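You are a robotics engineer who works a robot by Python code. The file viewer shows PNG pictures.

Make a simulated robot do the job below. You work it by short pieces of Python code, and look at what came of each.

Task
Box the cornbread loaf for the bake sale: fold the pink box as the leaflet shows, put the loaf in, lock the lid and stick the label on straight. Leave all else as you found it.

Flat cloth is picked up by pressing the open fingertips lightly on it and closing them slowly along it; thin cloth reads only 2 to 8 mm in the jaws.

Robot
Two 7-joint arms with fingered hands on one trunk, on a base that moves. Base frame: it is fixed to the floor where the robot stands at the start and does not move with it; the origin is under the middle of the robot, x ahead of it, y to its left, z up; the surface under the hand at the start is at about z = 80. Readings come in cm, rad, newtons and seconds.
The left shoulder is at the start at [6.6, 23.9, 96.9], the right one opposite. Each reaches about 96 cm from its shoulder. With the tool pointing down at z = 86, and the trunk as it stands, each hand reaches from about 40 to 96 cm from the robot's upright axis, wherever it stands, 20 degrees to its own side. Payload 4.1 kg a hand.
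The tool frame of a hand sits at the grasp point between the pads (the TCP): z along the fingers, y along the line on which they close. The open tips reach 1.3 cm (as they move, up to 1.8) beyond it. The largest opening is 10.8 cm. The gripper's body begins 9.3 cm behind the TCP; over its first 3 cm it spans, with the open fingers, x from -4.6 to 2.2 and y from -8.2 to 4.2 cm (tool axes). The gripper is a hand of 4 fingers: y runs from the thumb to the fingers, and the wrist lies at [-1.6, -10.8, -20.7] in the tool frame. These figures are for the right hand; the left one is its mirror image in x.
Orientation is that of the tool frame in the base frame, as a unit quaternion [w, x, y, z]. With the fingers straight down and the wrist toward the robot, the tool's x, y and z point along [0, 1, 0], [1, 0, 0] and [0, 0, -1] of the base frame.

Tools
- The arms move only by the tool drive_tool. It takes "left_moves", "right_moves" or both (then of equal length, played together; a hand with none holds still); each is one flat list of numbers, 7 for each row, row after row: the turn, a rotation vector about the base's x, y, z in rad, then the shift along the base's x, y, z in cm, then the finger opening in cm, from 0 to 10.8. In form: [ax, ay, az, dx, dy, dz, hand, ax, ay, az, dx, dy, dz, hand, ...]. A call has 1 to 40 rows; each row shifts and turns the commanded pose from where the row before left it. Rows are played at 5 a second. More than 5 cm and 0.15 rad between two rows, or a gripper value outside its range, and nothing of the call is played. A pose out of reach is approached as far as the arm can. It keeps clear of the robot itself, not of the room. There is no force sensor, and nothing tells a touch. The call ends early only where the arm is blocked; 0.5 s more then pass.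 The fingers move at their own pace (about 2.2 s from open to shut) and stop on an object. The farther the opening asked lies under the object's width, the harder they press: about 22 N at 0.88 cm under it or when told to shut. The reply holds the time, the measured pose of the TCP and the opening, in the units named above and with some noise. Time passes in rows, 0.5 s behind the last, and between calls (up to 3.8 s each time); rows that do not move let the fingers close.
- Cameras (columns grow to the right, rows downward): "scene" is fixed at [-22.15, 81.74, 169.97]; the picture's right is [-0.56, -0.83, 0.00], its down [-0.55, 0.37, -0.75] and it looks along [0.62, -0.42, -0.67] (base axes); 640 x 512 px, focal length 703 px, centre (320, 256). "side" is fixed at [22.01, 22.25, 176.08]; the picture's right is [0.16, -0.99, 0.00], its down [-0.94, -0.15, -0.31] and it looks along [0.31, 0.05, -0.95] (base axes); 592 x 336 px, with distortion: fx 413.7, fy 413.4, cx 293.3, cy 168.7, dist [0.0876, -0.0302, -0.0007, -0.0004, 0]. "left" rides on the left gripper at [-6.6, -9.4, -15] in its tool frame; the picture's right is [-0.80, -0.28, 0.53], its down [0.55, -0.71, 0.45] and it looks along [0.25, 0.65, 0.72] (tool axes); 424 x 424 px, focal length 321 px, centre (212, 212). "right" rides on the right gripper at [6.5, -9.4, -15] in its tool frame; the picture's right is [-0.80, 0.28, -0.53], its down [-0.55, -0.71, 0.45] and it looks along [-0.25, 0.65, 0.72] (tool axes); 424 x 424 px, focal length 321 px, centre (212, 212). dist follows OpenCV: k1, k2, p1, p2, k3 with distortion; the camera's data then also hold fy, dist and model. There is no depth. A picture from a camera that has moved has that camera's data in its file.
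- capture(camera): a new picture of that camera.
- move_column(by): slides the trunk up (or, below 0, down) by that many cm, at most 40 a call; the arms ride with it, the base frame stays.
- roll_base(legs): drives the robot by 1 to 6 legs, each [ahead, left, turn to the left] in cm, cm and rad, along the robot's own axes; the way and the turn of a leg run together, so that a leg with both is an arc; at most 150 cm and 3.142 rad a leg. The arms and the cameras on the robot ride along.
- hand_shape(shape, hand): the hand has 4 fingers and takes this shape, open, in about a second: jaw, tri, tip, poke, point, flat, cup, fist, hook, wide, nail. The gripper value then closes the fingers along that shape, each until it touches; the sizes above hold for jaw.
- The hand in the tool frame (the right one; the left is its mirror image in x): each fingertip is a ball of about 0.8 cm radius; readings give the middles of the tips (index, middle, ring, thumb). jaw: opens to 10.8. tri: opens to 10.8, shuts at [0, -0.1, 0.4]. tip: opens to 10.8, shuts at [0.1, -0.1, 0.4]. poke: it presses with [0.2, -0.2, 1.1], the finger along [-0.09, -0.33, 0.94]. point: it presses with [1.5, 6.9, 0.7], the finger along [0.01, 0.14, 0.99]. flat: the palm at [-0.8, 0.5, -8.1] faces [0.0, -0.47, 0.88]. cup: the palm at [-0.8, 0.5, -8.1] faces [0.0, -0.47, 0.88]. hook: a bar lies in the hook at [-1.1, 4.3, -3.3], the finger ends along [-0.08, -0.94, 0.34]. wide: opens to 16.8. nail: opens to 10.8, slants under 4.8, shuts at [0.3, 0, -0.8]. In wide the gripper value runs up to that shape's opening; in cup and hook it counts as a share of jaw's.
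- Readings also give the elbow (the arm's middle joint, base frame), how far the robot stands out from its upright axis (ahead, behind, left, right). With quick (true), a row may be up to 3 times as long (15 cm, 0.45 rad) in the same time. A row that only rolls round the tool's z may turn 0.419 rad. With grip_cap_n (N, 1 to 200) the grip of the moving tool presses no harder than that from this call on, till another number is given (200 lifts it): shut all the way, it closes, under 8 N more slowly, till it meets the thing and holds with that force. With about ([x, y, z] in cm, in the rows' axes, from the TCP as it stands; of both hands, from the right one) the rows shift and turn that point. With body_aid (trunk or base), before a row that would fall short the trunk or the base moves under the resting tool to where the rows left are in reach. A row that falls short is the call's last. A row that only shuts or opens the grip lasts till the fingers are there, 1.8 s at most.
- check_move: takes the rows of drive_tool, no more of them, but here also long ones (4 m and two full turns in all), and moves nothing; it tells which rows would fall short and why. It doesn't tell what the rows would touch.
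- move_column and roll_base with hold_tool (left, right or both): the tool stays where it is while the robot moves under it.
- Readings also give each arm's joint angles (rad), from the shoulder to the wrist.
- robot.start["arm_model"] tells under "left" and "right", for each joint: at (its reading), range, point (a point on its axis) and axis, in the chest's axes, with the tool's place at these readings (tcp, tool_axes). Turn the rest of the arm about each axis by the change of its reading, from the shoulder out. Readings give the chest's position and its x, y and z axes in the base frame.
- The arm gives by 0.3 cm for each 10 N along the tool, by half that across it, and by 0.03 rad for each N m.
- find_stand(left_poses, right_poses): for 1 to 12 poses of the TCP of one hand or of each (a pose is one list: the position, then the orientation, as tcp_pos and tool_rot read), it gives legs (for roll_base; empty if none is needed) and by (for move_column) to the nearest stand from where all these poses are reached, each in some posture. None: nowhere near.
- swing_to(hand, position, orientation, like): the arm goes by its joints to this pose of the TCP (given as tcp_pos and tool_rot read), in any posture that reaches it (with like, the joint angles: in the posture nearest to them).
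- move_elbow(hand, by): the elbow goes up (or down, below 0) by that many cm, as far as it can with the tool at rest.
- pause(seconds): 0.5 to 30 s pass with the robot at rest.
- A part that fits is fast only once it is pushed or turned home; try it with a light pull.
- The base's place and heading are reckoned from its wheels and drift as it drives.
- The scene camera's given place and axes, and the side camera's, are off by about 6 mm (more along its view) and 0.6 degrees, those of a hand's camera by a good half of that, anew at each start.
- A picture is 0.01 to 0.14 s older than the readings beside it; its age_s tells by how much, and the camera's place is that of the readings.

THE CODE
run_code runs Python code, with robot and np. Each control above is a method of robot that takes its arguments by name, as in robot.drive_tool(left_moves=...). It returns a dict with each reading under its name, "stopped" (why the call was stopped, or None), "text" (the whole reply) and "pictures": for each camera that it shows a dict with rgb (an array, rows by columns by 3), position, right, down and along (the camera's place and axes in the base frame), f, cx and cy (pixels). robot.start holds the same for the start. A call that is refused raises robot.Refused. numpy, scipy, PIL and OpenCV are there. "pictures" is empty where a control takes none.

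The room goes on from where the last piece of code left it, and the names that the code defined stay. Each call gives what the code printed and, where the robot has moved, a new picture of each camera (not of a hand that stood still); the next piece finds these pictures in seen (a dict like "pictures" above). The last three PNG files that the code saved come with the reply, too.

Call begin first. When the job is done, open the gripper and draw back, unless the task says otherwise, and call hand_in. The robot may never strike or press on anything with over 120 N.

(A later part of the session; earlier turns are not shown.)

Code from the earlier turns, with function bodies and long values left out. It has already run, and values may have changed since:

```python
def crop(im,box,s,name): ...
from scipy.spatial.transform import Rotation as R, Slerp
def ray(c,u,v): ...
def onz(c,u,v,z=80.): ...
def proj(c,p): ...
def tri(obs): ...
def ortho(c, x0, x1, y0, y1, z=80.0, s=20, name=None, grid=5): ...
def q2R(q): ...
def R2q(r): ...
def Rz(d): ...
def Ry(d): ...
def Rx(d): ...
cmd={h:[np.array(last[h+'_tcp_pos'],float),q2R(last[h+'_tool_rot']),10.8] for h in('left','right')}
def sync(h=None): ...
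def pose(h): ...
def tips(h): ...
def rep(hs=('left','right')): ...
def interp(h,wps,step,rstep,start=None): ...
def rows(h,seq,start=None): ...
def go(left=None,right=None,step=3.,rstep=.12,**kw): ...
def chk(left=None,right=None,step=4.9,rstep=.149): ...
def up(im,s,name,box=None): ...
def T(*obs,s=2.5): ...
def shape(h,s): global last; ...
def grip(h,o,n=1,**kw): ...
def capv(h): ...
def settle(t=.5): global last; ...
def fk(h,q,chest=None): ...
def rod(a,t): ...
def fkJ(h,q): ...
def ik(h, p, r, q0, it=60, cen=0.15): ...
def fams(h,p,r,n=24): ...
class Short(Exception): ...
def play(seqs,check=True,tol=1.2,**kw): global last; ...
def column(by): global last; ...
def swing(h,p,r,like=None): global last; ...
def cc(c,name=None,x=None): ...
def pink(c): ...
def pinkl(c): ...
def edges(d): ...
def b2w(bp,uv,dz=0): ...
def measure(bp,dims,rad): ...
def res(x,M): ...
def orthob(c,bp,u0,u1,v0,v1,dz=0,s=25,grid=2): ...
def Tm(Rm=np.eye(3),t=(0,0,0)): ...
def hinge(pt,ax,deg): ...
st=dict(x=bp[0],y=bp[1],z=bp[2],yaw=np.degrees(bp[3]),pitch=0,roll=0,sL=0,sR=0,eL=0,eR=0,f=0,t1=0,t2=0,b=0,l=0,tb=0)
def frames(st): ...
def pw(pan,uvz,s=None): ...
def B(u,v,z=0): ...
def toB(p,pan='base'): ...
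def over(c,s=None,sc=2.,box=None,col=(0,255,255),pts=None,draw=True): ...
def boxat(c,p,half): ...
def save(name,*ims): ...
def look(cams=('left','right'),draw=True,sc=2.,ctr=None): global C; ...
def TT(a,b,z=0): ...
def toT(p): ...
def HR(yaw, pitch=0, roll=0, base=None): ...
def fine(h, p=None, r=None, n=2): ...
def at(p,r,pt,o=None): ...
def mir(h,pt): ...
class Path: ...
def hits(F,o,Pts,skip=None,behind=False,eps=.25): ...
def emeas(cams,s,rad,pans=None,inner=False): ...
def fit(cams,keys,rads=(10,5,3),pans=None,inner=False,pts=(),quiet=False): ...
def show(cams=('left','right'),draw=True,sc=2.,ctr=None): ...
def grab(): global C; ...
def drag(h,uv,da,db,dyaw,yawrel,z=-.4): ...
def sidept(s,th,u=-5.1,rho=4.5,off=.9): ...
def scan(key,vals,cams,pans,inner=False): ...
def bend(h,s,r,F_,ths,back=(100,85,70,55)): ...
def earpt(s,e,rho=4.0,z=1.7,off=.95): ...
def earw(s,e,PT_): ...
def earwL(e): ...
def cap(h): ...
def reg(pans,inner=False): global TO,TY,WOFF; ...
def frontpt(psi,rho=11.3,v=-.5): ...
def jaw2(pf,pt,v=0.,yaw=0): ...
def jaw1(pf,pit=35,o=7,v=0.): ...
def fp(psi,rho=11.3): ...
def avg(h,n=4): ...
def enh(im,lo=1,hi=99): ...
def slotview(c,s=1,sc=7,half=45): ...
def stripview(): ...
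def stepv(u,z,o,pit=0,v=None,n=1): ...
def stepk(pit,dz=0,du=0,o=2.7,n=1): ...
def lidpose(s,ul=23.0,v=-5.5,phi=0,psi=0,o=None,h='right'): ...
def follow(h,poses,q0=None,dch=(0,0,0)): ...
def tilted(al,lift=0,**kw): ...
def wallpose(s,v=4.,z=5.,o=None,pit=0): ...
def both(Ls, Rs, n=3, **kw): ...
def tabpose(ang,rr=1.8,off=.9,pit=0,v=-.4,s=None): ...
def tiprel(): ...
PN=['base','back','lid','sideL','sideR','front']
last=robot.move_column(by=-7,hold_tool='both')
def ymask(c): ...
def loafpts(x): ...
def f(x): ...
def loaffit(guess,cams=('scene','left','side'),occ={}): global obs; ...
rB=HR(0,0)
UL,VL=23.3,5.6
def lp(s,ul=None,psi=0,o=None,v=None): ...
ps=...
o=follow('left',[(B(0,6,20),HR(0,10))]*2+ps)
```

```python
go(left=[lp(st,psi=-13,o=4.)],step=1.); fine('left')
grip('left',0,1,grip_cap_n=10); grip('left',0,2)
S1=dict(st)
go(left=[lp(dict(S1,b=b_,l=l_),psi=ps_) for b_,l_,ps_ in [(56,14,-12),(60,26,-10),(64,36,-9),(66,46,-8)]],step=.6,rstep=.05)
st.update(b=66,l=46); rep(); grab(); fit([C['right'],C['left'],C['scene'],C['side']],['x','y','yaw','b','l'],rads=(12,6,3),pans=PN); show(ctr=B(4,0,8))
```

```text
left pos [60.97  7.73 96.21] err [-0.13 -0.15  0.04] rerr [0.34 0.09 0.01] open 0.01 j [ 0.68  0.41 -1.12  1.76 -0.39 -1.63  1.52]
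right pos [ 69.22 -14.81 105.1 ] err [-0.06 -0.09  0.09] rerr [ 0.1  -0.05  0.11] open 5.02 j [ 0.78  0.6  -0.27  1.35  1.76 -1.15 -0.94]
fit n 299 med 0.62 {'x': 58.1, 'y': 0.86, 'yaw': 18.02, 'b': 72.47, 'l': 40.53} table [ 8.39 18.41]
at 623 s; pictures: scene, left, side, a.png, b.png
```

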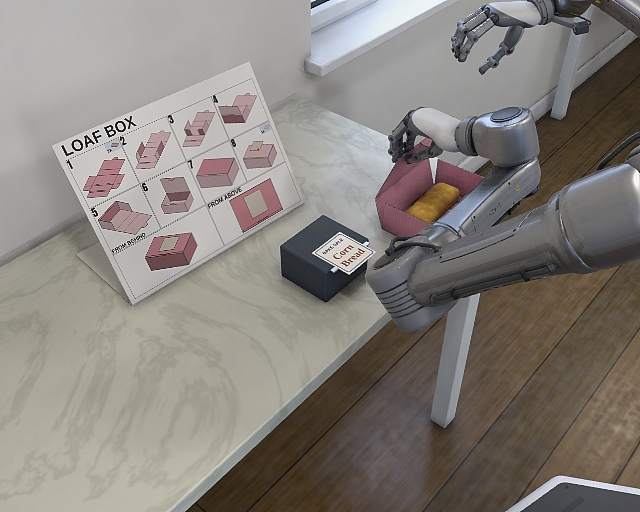

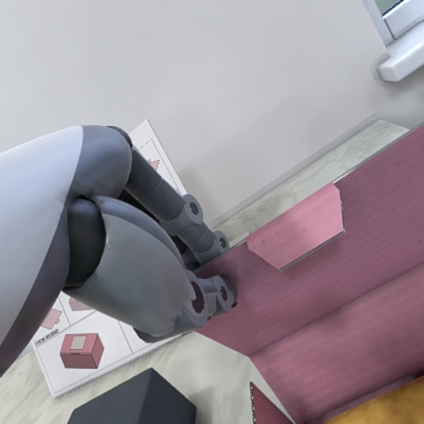

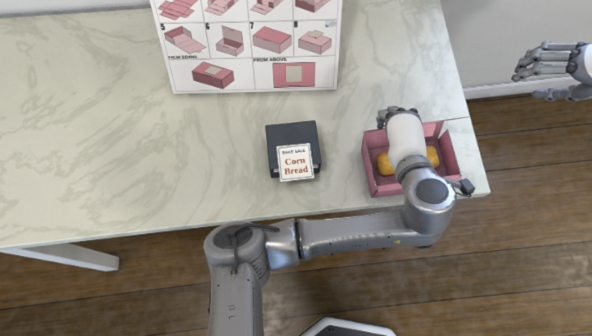

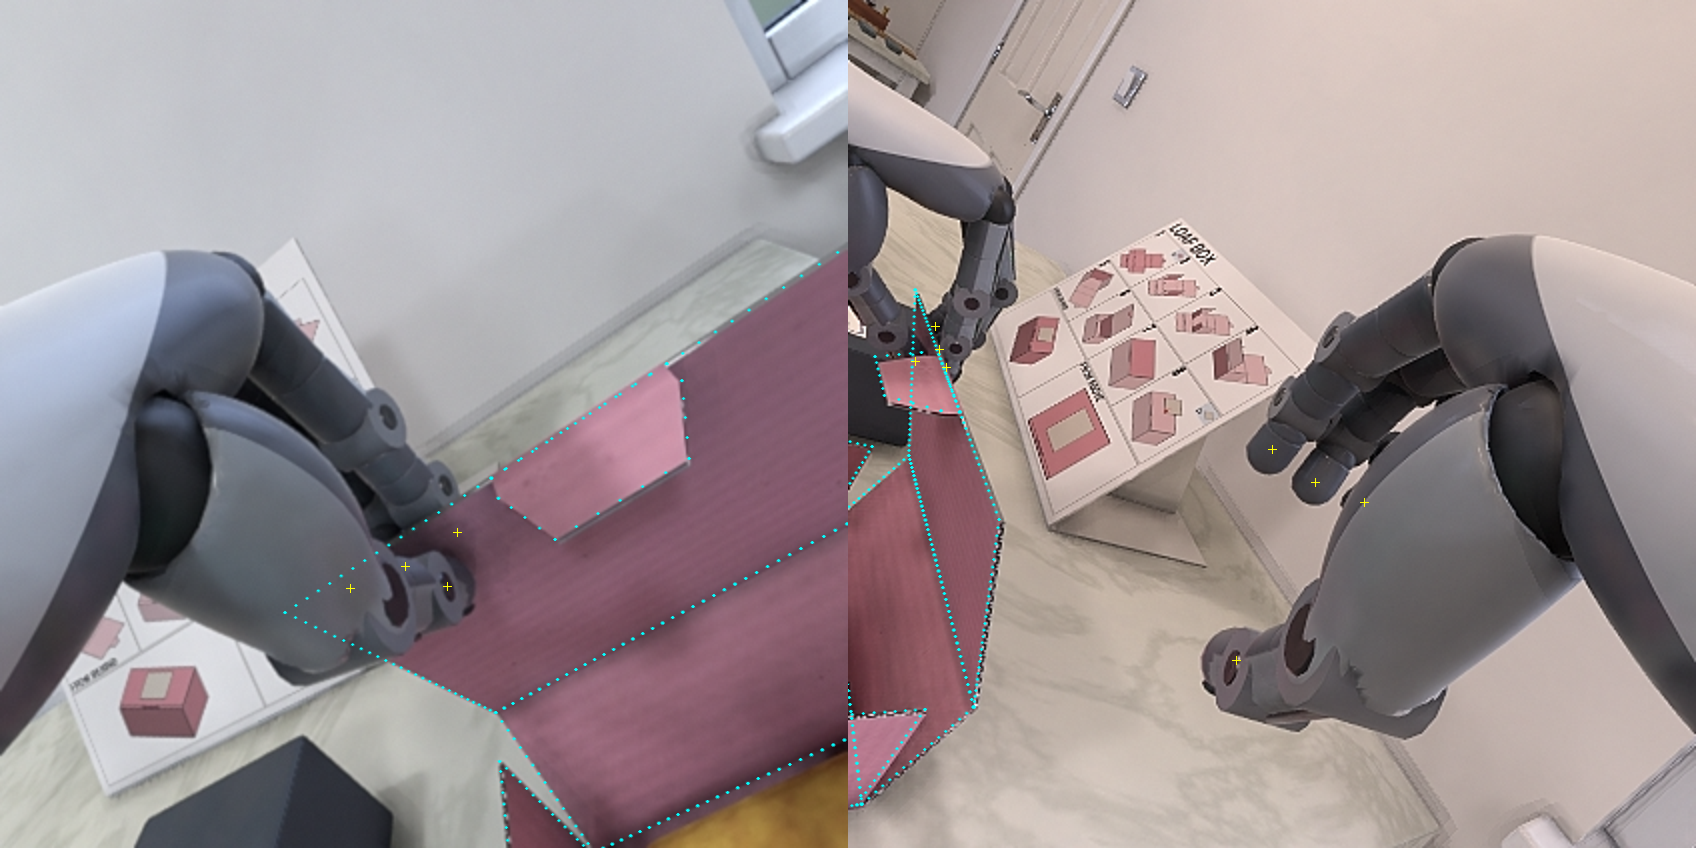

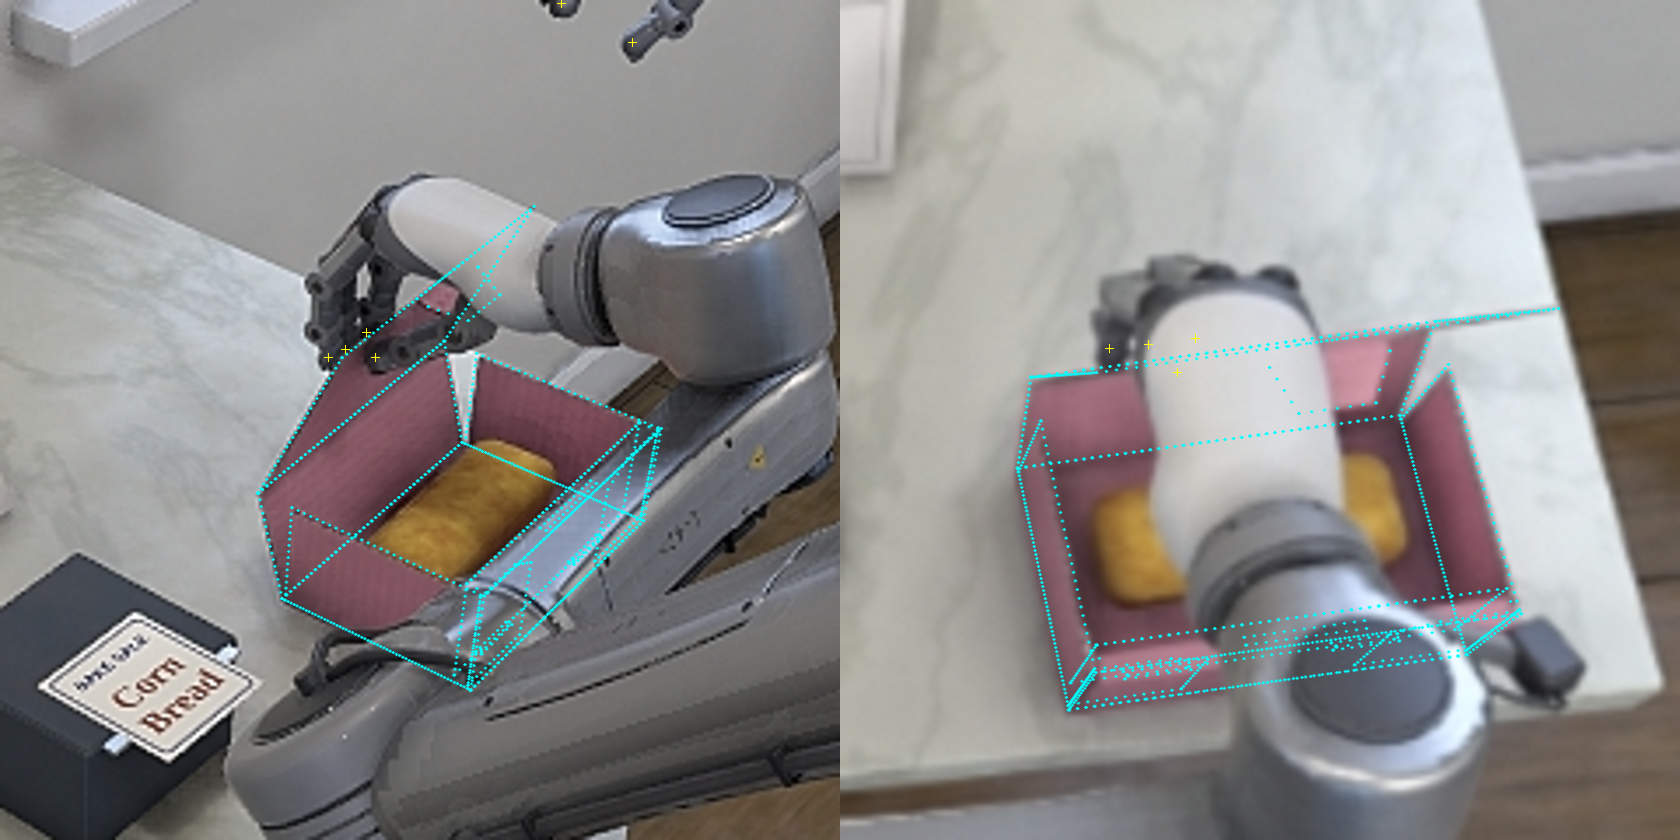

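```python
go(left=[lp(dict(S1,b=b_,l=l_),psi=ps_) for b_,l_,ps_ in [(65,58,-7),(66,70,-6),(67,82,-5)]],step=.6,rstep=.05)
st.update(b=70,l=78); grab(); fit([C['right'],C['left'],C['scene'],C['side']],['x','y','yaw','b','l'],rads=(12,6,3),pans=PN); show(ctr=B(4,0,8),cams=())
go(left=[lp(dict(S1,b=b_,l=l_),psi=ps_) for b_,l_,ps_ in [(62,70,-6),(57,58,-7),(54,49,-8)]],step=.8,rstep=.06)
grip('left',3.5,2)
st.update(b=57,l=46); rep(); grab(); fit([C['right'],C['left'],C['scene'],C['side']],['x','y','yaw','b','l'],rads=(12,6,3),pans=PN)
save('a.png',over(C['left'],sc=2,pts=tips('left')),over(C['scene'],sc=3.5,box=boxat(C['scene'],B(4,0,8),120),pts=tips('left')))
```

```text
fit n 407 med 0.66 {'x': 57.99, 'y': 0.88, 'yaw': 17.58, 'b': 70.58, 'l': 79.52} table [ 8.29 18.46]
left pos [63.57  8.69 95.9 ] err [-0.21 -0.05 -0.05] rerr [ 0.11  0.57 -0.2 ] open 3.67 j [ 0.72  0.4  -1.01  1.72 -0.19 -1.6   1.43]
right pos [ 69.2  -14.86 105.12] err [-0.08 -0.14  0.11] rerr [ 0.1  -0.05  0.11] open 5.02 j [ 0.78  0.6  -0.27  1.35  1.76 -1.15 -0.94]
fit n 279 med 0.69 {'x': 59.31, 'y': 1.2, 'yaw': 18.3, 'b': 68.67, 'l': 39.78} table [ 9.64 18.4 ]
at 631 s; pictures: scene, left, side, b.png, a.png
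```

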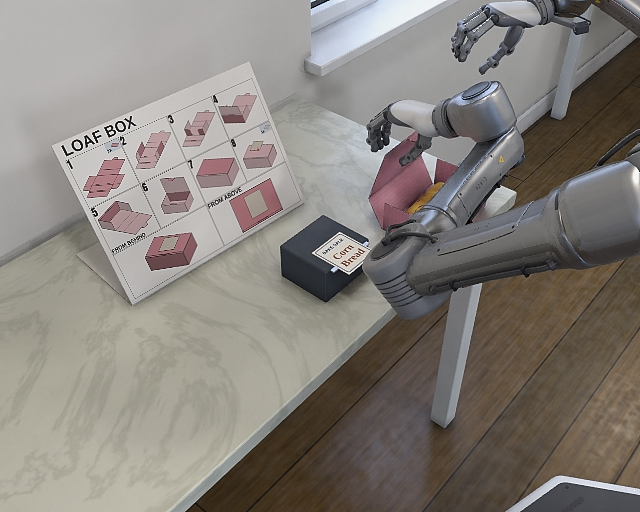

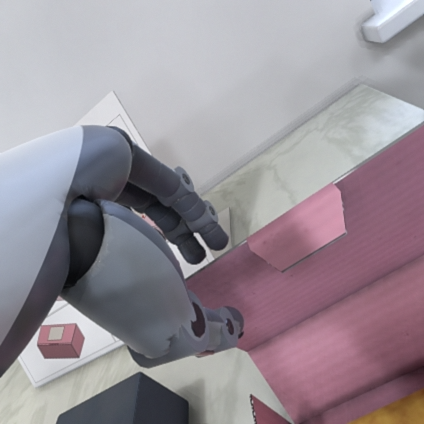

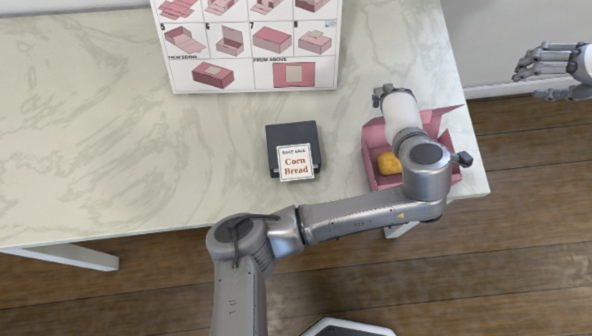

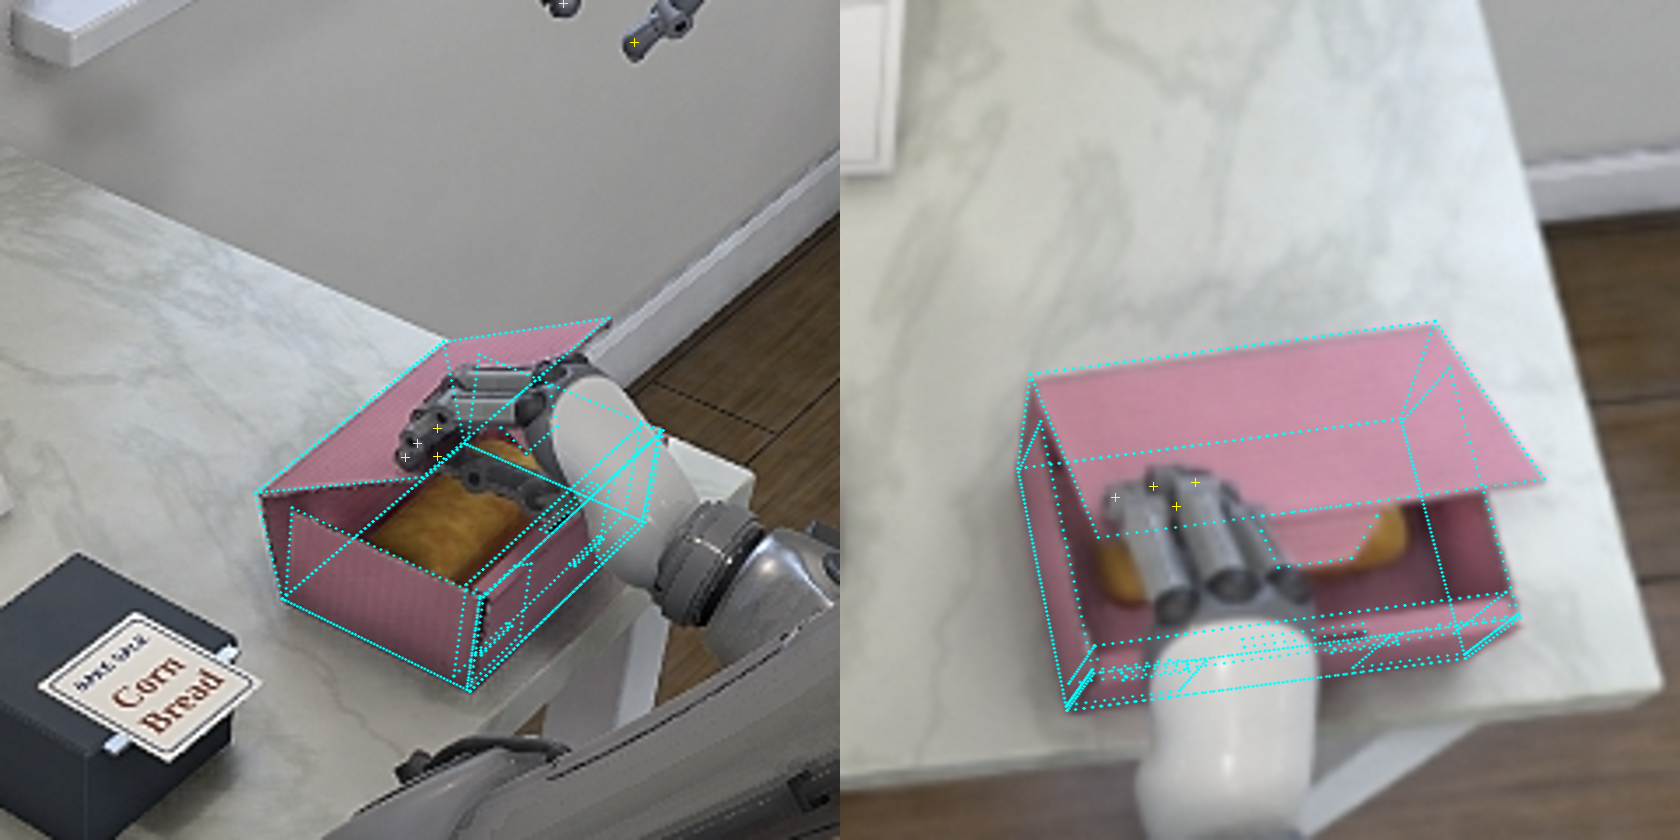

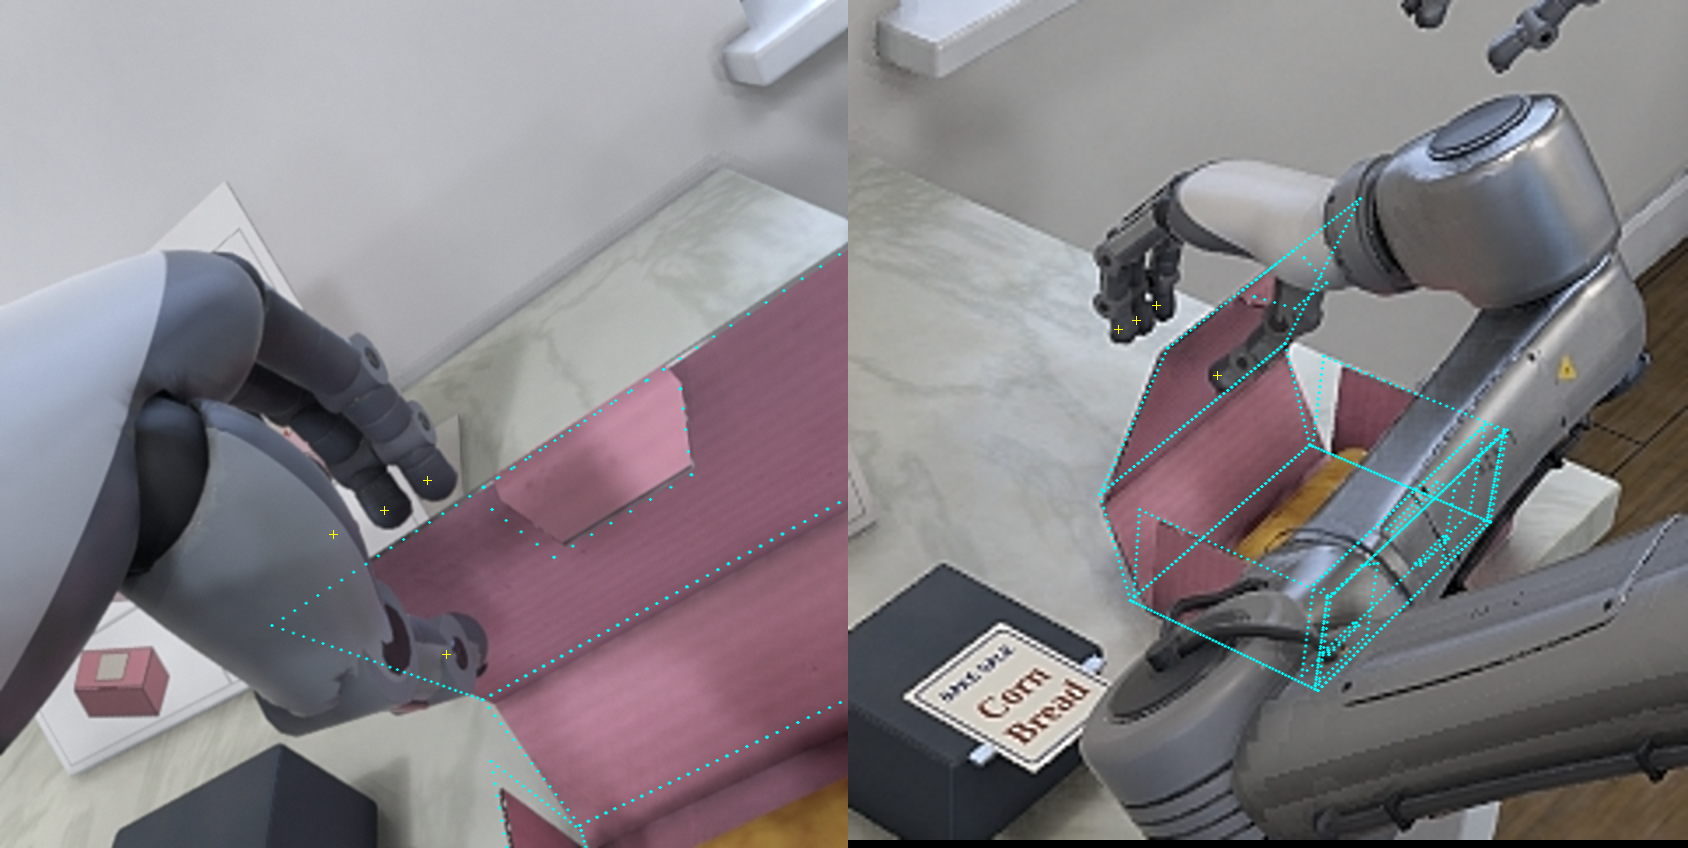

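```python
st.update(x=57.95,y=.9,yaw=17.8,b=57,l=48)
fit([C['right'],C['left'],C['scene'],C['side']],['b','l'],rads=(6,3),pans=['back','lid'])
go(left=[lp(st,psi=15,o=3.5,ul=23.5)],step=1,rstep=.06); fine('left')
shape('right','point')
grab(); fit([C['right'],C['left'],C['scene'],C['side']],['b','l'],rads=(6,3),pans=['back','lid'])
print(np.array([(np.linalg.inv(frames(st)['lid'])@np.r_[t_,1])[:3] for t_ in tips('left')])); print(last['right_fingertips'])
rep(); show(ctr=B(4,0,8))
```

```text
fit n 189 med 1.17 {'b': 56.72, 'l': 48.43} table [ 8.26 18.49]
fit n 178 med 1.13 {'b': 56.07, 'l': 49.4} table [ 8.26 18.49]
[[22.78  4.71 -2.51]
 [22.7   6.51 -2.52]
 [23.08  8.35 -2.64]
 [24.17  5.79  2.5 ]]
[[1.44, 6.88, -0.14], [-1.15, -0.78, -5.91], [-2.79, -1.07, -6.15], [1.09, 3.71, -2.94]]
left pos [63.26  8.5  96.17] err [-0.06 -0.   -0.09] rerr [-0.34 -0.07 -0.3 ] open 3.66 j [ 0.78  0.37 -0.83  1.7   0.21 -1.7   1.28]
right pos [ 69.2  -14.88 105.12] err [-0.08 -0.16  0.11] rerr [ 0.1  -0.05  0.11] open 10.35 j [ 0.78  0.6  -0.27  1.35  1.76 -1.15 -0.94]
at 636 s; pictures: scene, right, left, side, a.png, b.png
```

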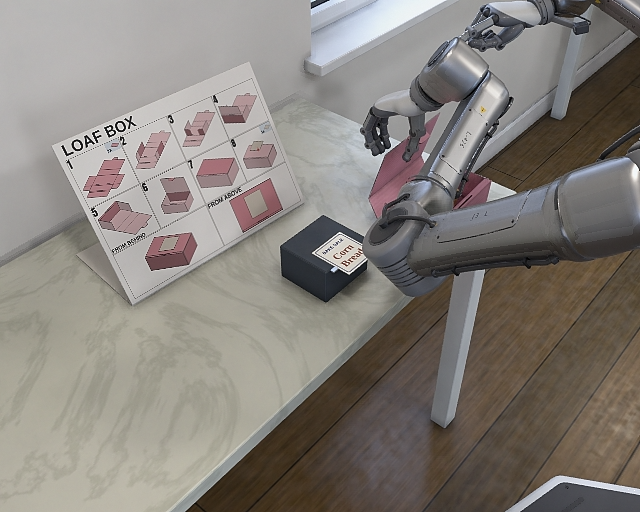

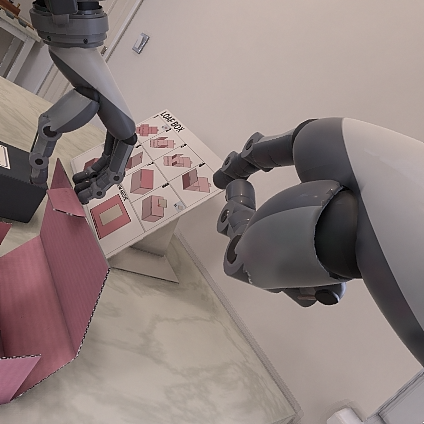

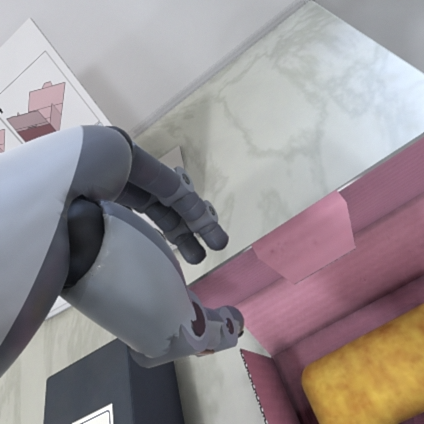

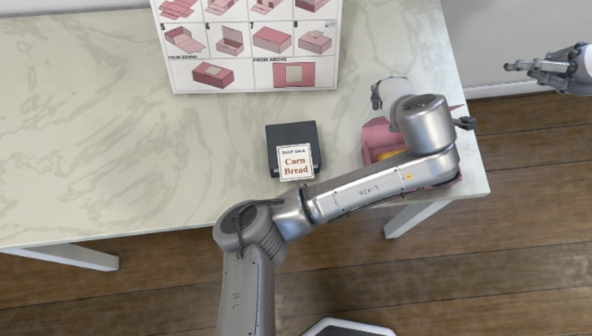

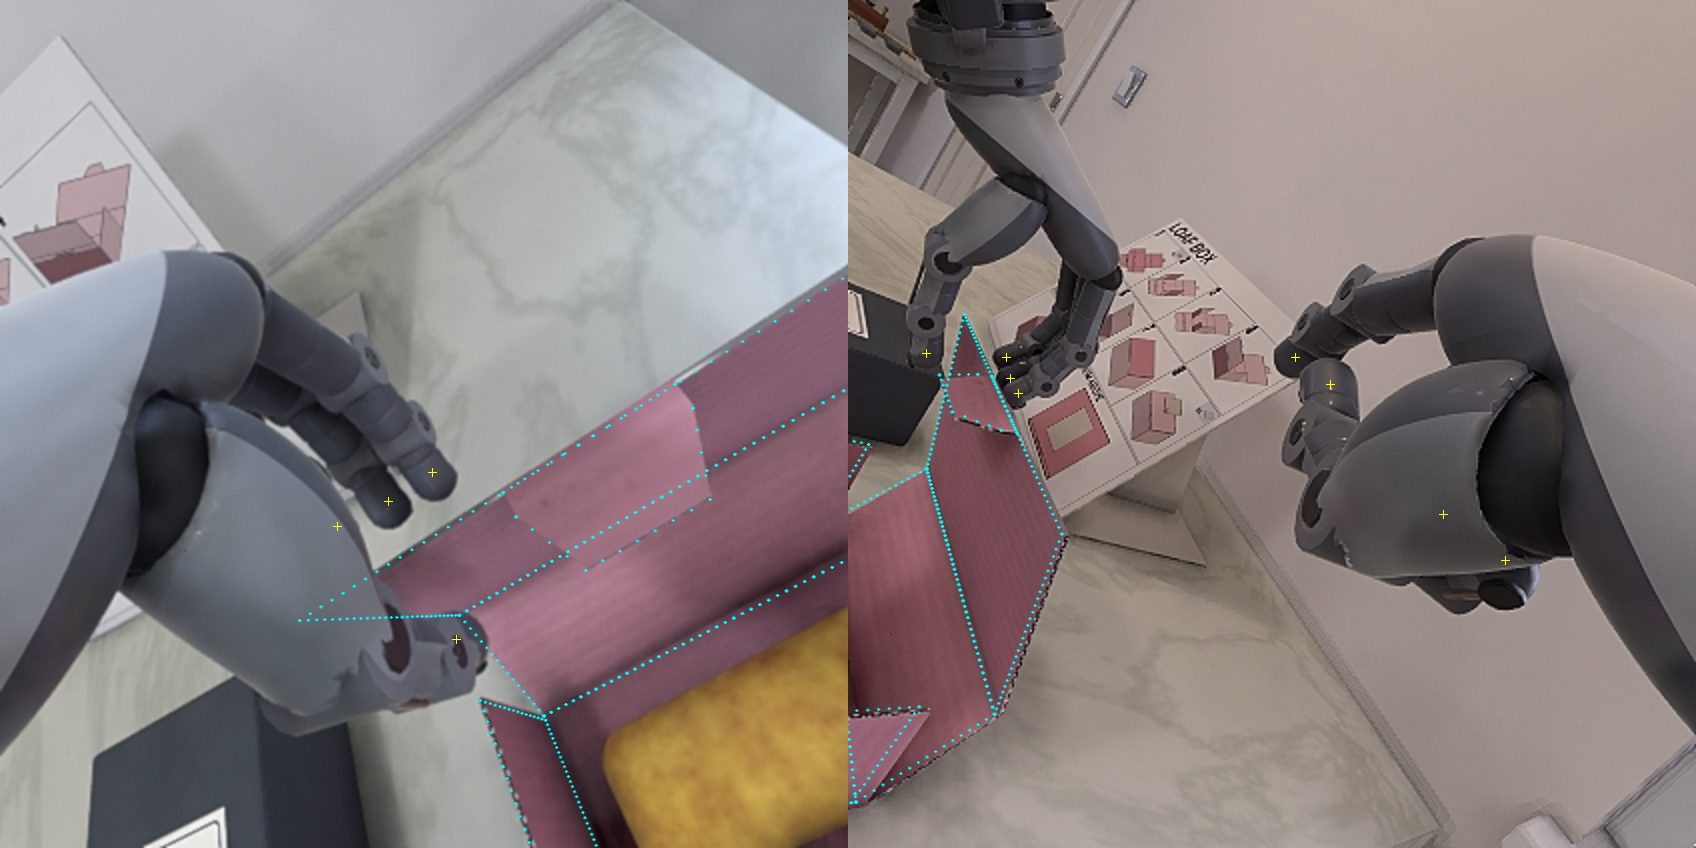

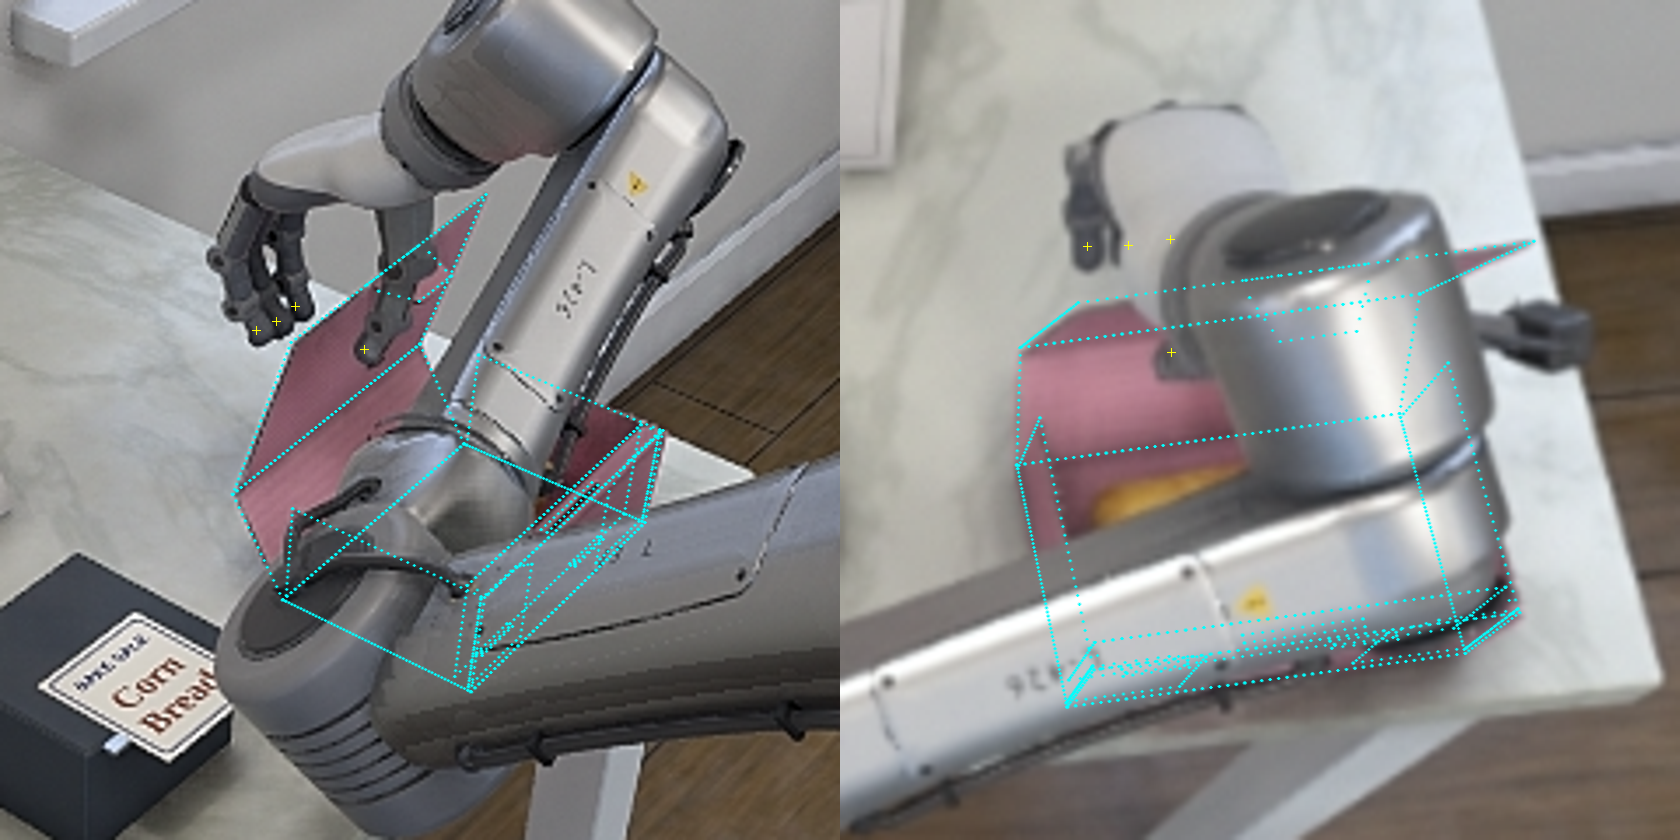

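```python
UL=23.5
grip('left',0,1,grip_cap_n=12); grip('left',0,2)
S1=dict(st)
go(left=[lp(dict(S1,b=b_,l=l_),psi=15) for b_,l_ in [(60,58),(66,66),(74,72),(82,76)]],step=.7,rstep=.06)
PR=np.array([1.44,6.88,-.14])
def rp(u,v,z,pit=25,yaw=0): return at(B(u,v,z),HR(yaw,pit),PR,10.8)
go(right=[rp(2,-17,20,25,25),rp(-3,-11,15,25,10),rp(-3,-7,14,25,0)],step=2.5)
st.update(b=82,l=76); rep(); grab(); fit([C['right'],C['left'],C['scene'],C['side']],['x','y','yaw','b','l'],rads=(8,5,3)); show(ctr=B(0,0,8))
```

```text
left pos [53.82  5.49 90.95] err [ 0.05  0.05 -0.17] rerr [ 0.24 -0.2  -0.33] open 0.18 j [ 0.56  0.35 -1.41  1.57 -0.93 -1.7   1.82]
right pos [ 51.63 -10.18  91.2 ] err [-0.16 -0.24  0.06] rerr [-0.31 -0.35  0.37] open 0.0 j [ 0.05  0.19 -0.53  2.08 -0.13 -0.97  0.34]
fit n 432 med 0.27 {'x': 56.93, 'y': 0.67, 'yaw': 22.96, 'b': 73.41, 'l': 84.23} table [ 7.21 18.55]
at 646 s; pictures: scene, right, left, side, a.png, b.png
```

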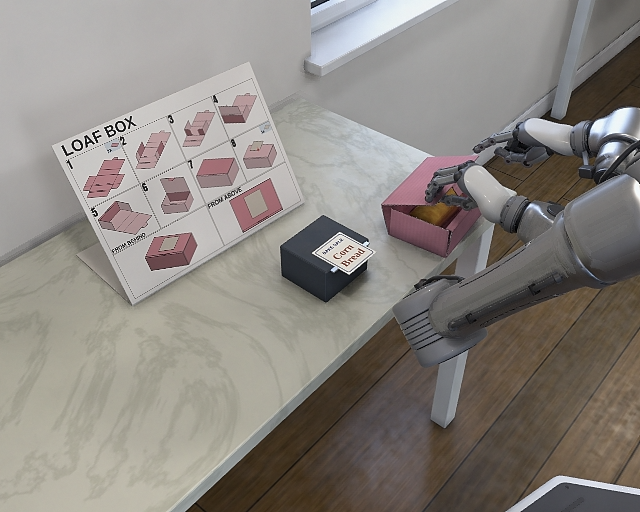

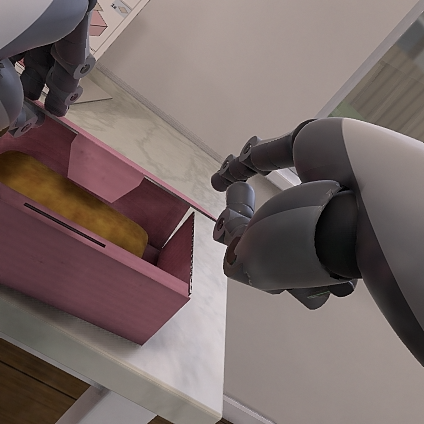

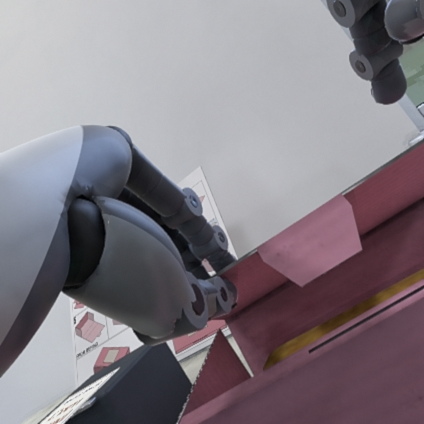

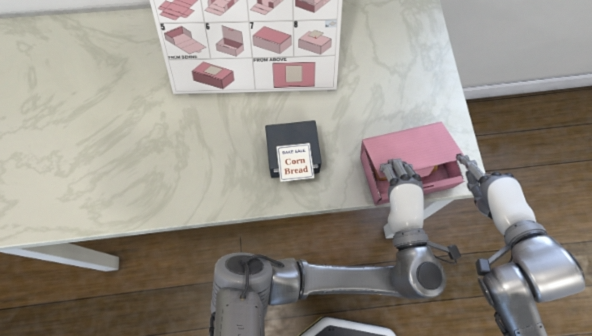

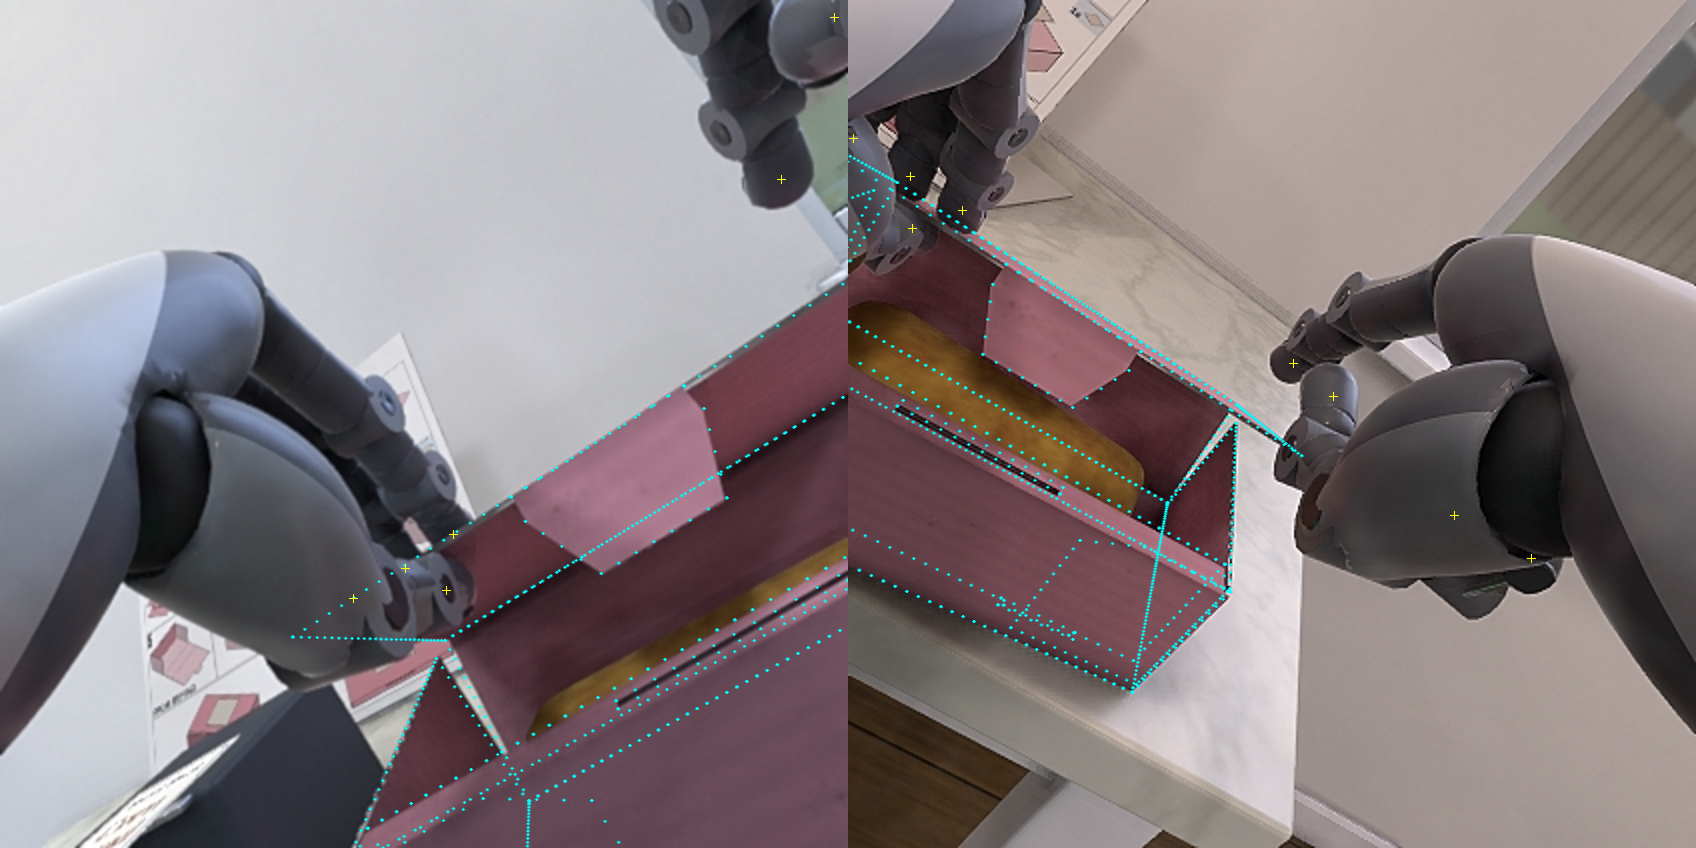

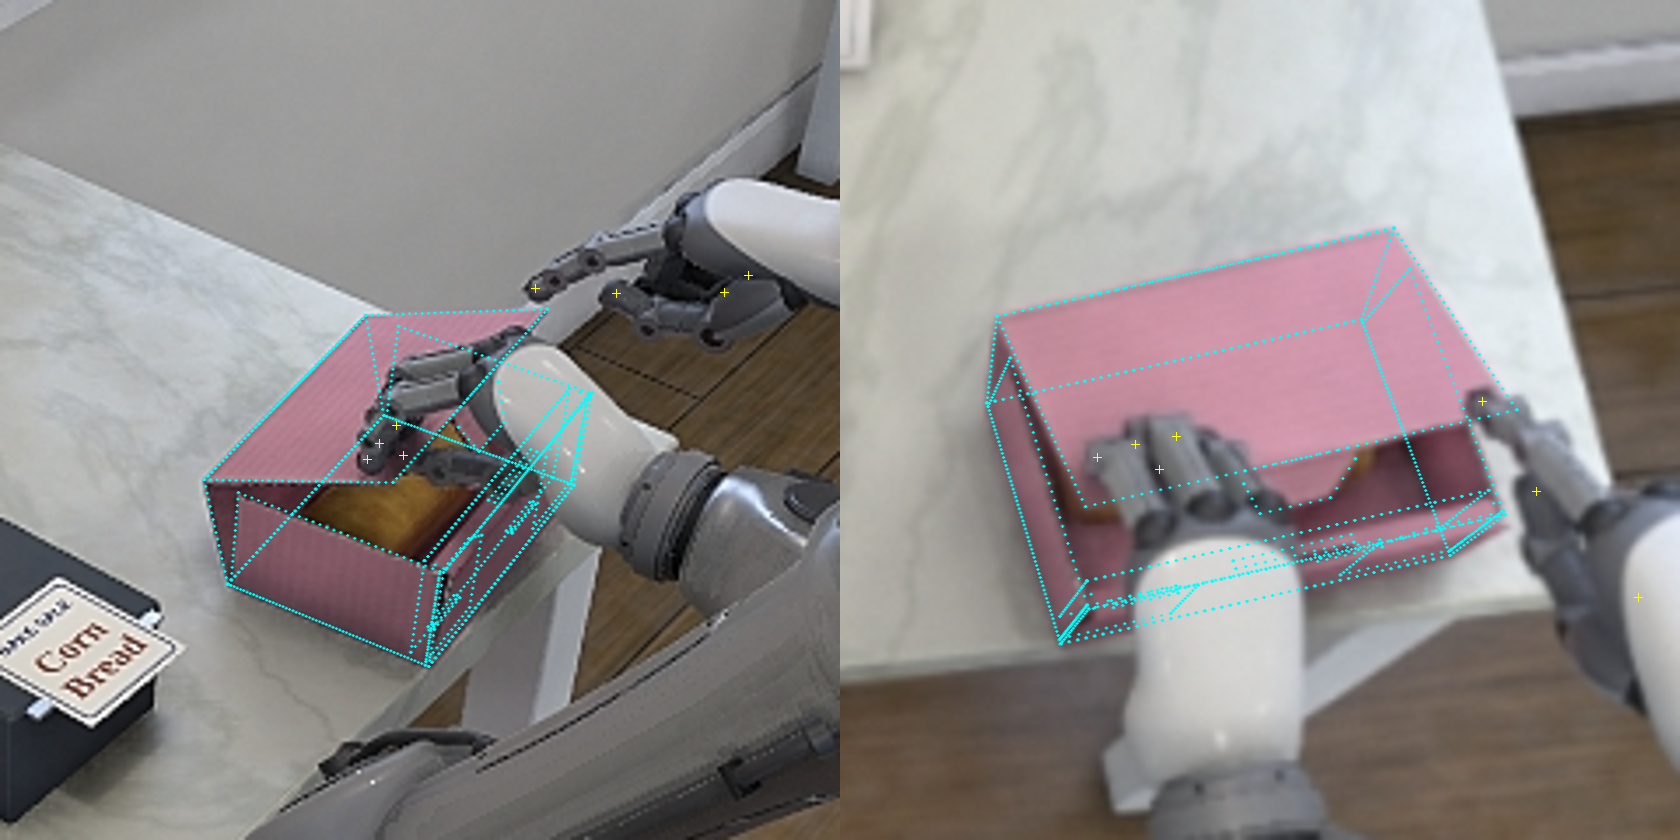

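```python
def meas(keys=('x','y','yaw','b','l'),rads=(6,4,3)):
    grab(); fit([C['right'],C['left'],C['scene'],C['side']],list(keys),rads=rads)
def lmove(du=0,dz=0,dv=0,dp=0,step=.15):
    p,r_,o_=cmd['left']; vv=B(0,1,0)-B(0,0,0)
    go(left=[(p+B(du,dv,dz)-B(0,0,0),R.from_rotvec(-np.radians(dp)*vv)*r_,o_)],step=step,rstep=.03)
meas()
lmove(-.5,.1); meas()
lmove(1.2,.6); meas()
lmove(1.2,.7,dp=-6); meas()
show(ctr=B(0,0,8))
```

```text
fit n 415 med 0.29 {'x': 56.92, 'y': 0.67, 'yaw': 22.89, 'b': 73.36, 'l': 84.29} table [ 7.2  18.56]
fit n 438 med 0.20 {'x': 56.81, 'y': 0.6, 'yaw': 23.13, 'b': 76.23, 'l': 81.76} table [ 7.08 18.52]
fit n 436 med 0.27 {'x': 56.84, 'y': 0.61, 'yaw': 23.19, 'b': 71.32, 'l': 81.49} table [ 7.11 18.53]
fit n 446 med 0.22 {'x': 56.84, 'y': 0.62, 'yaw': 23.32, 'b': 64.72, 'l': 82.14} table [ 7.11 18.53]
at 653 s; pictures: scene, left, side, a.png, b.png
```

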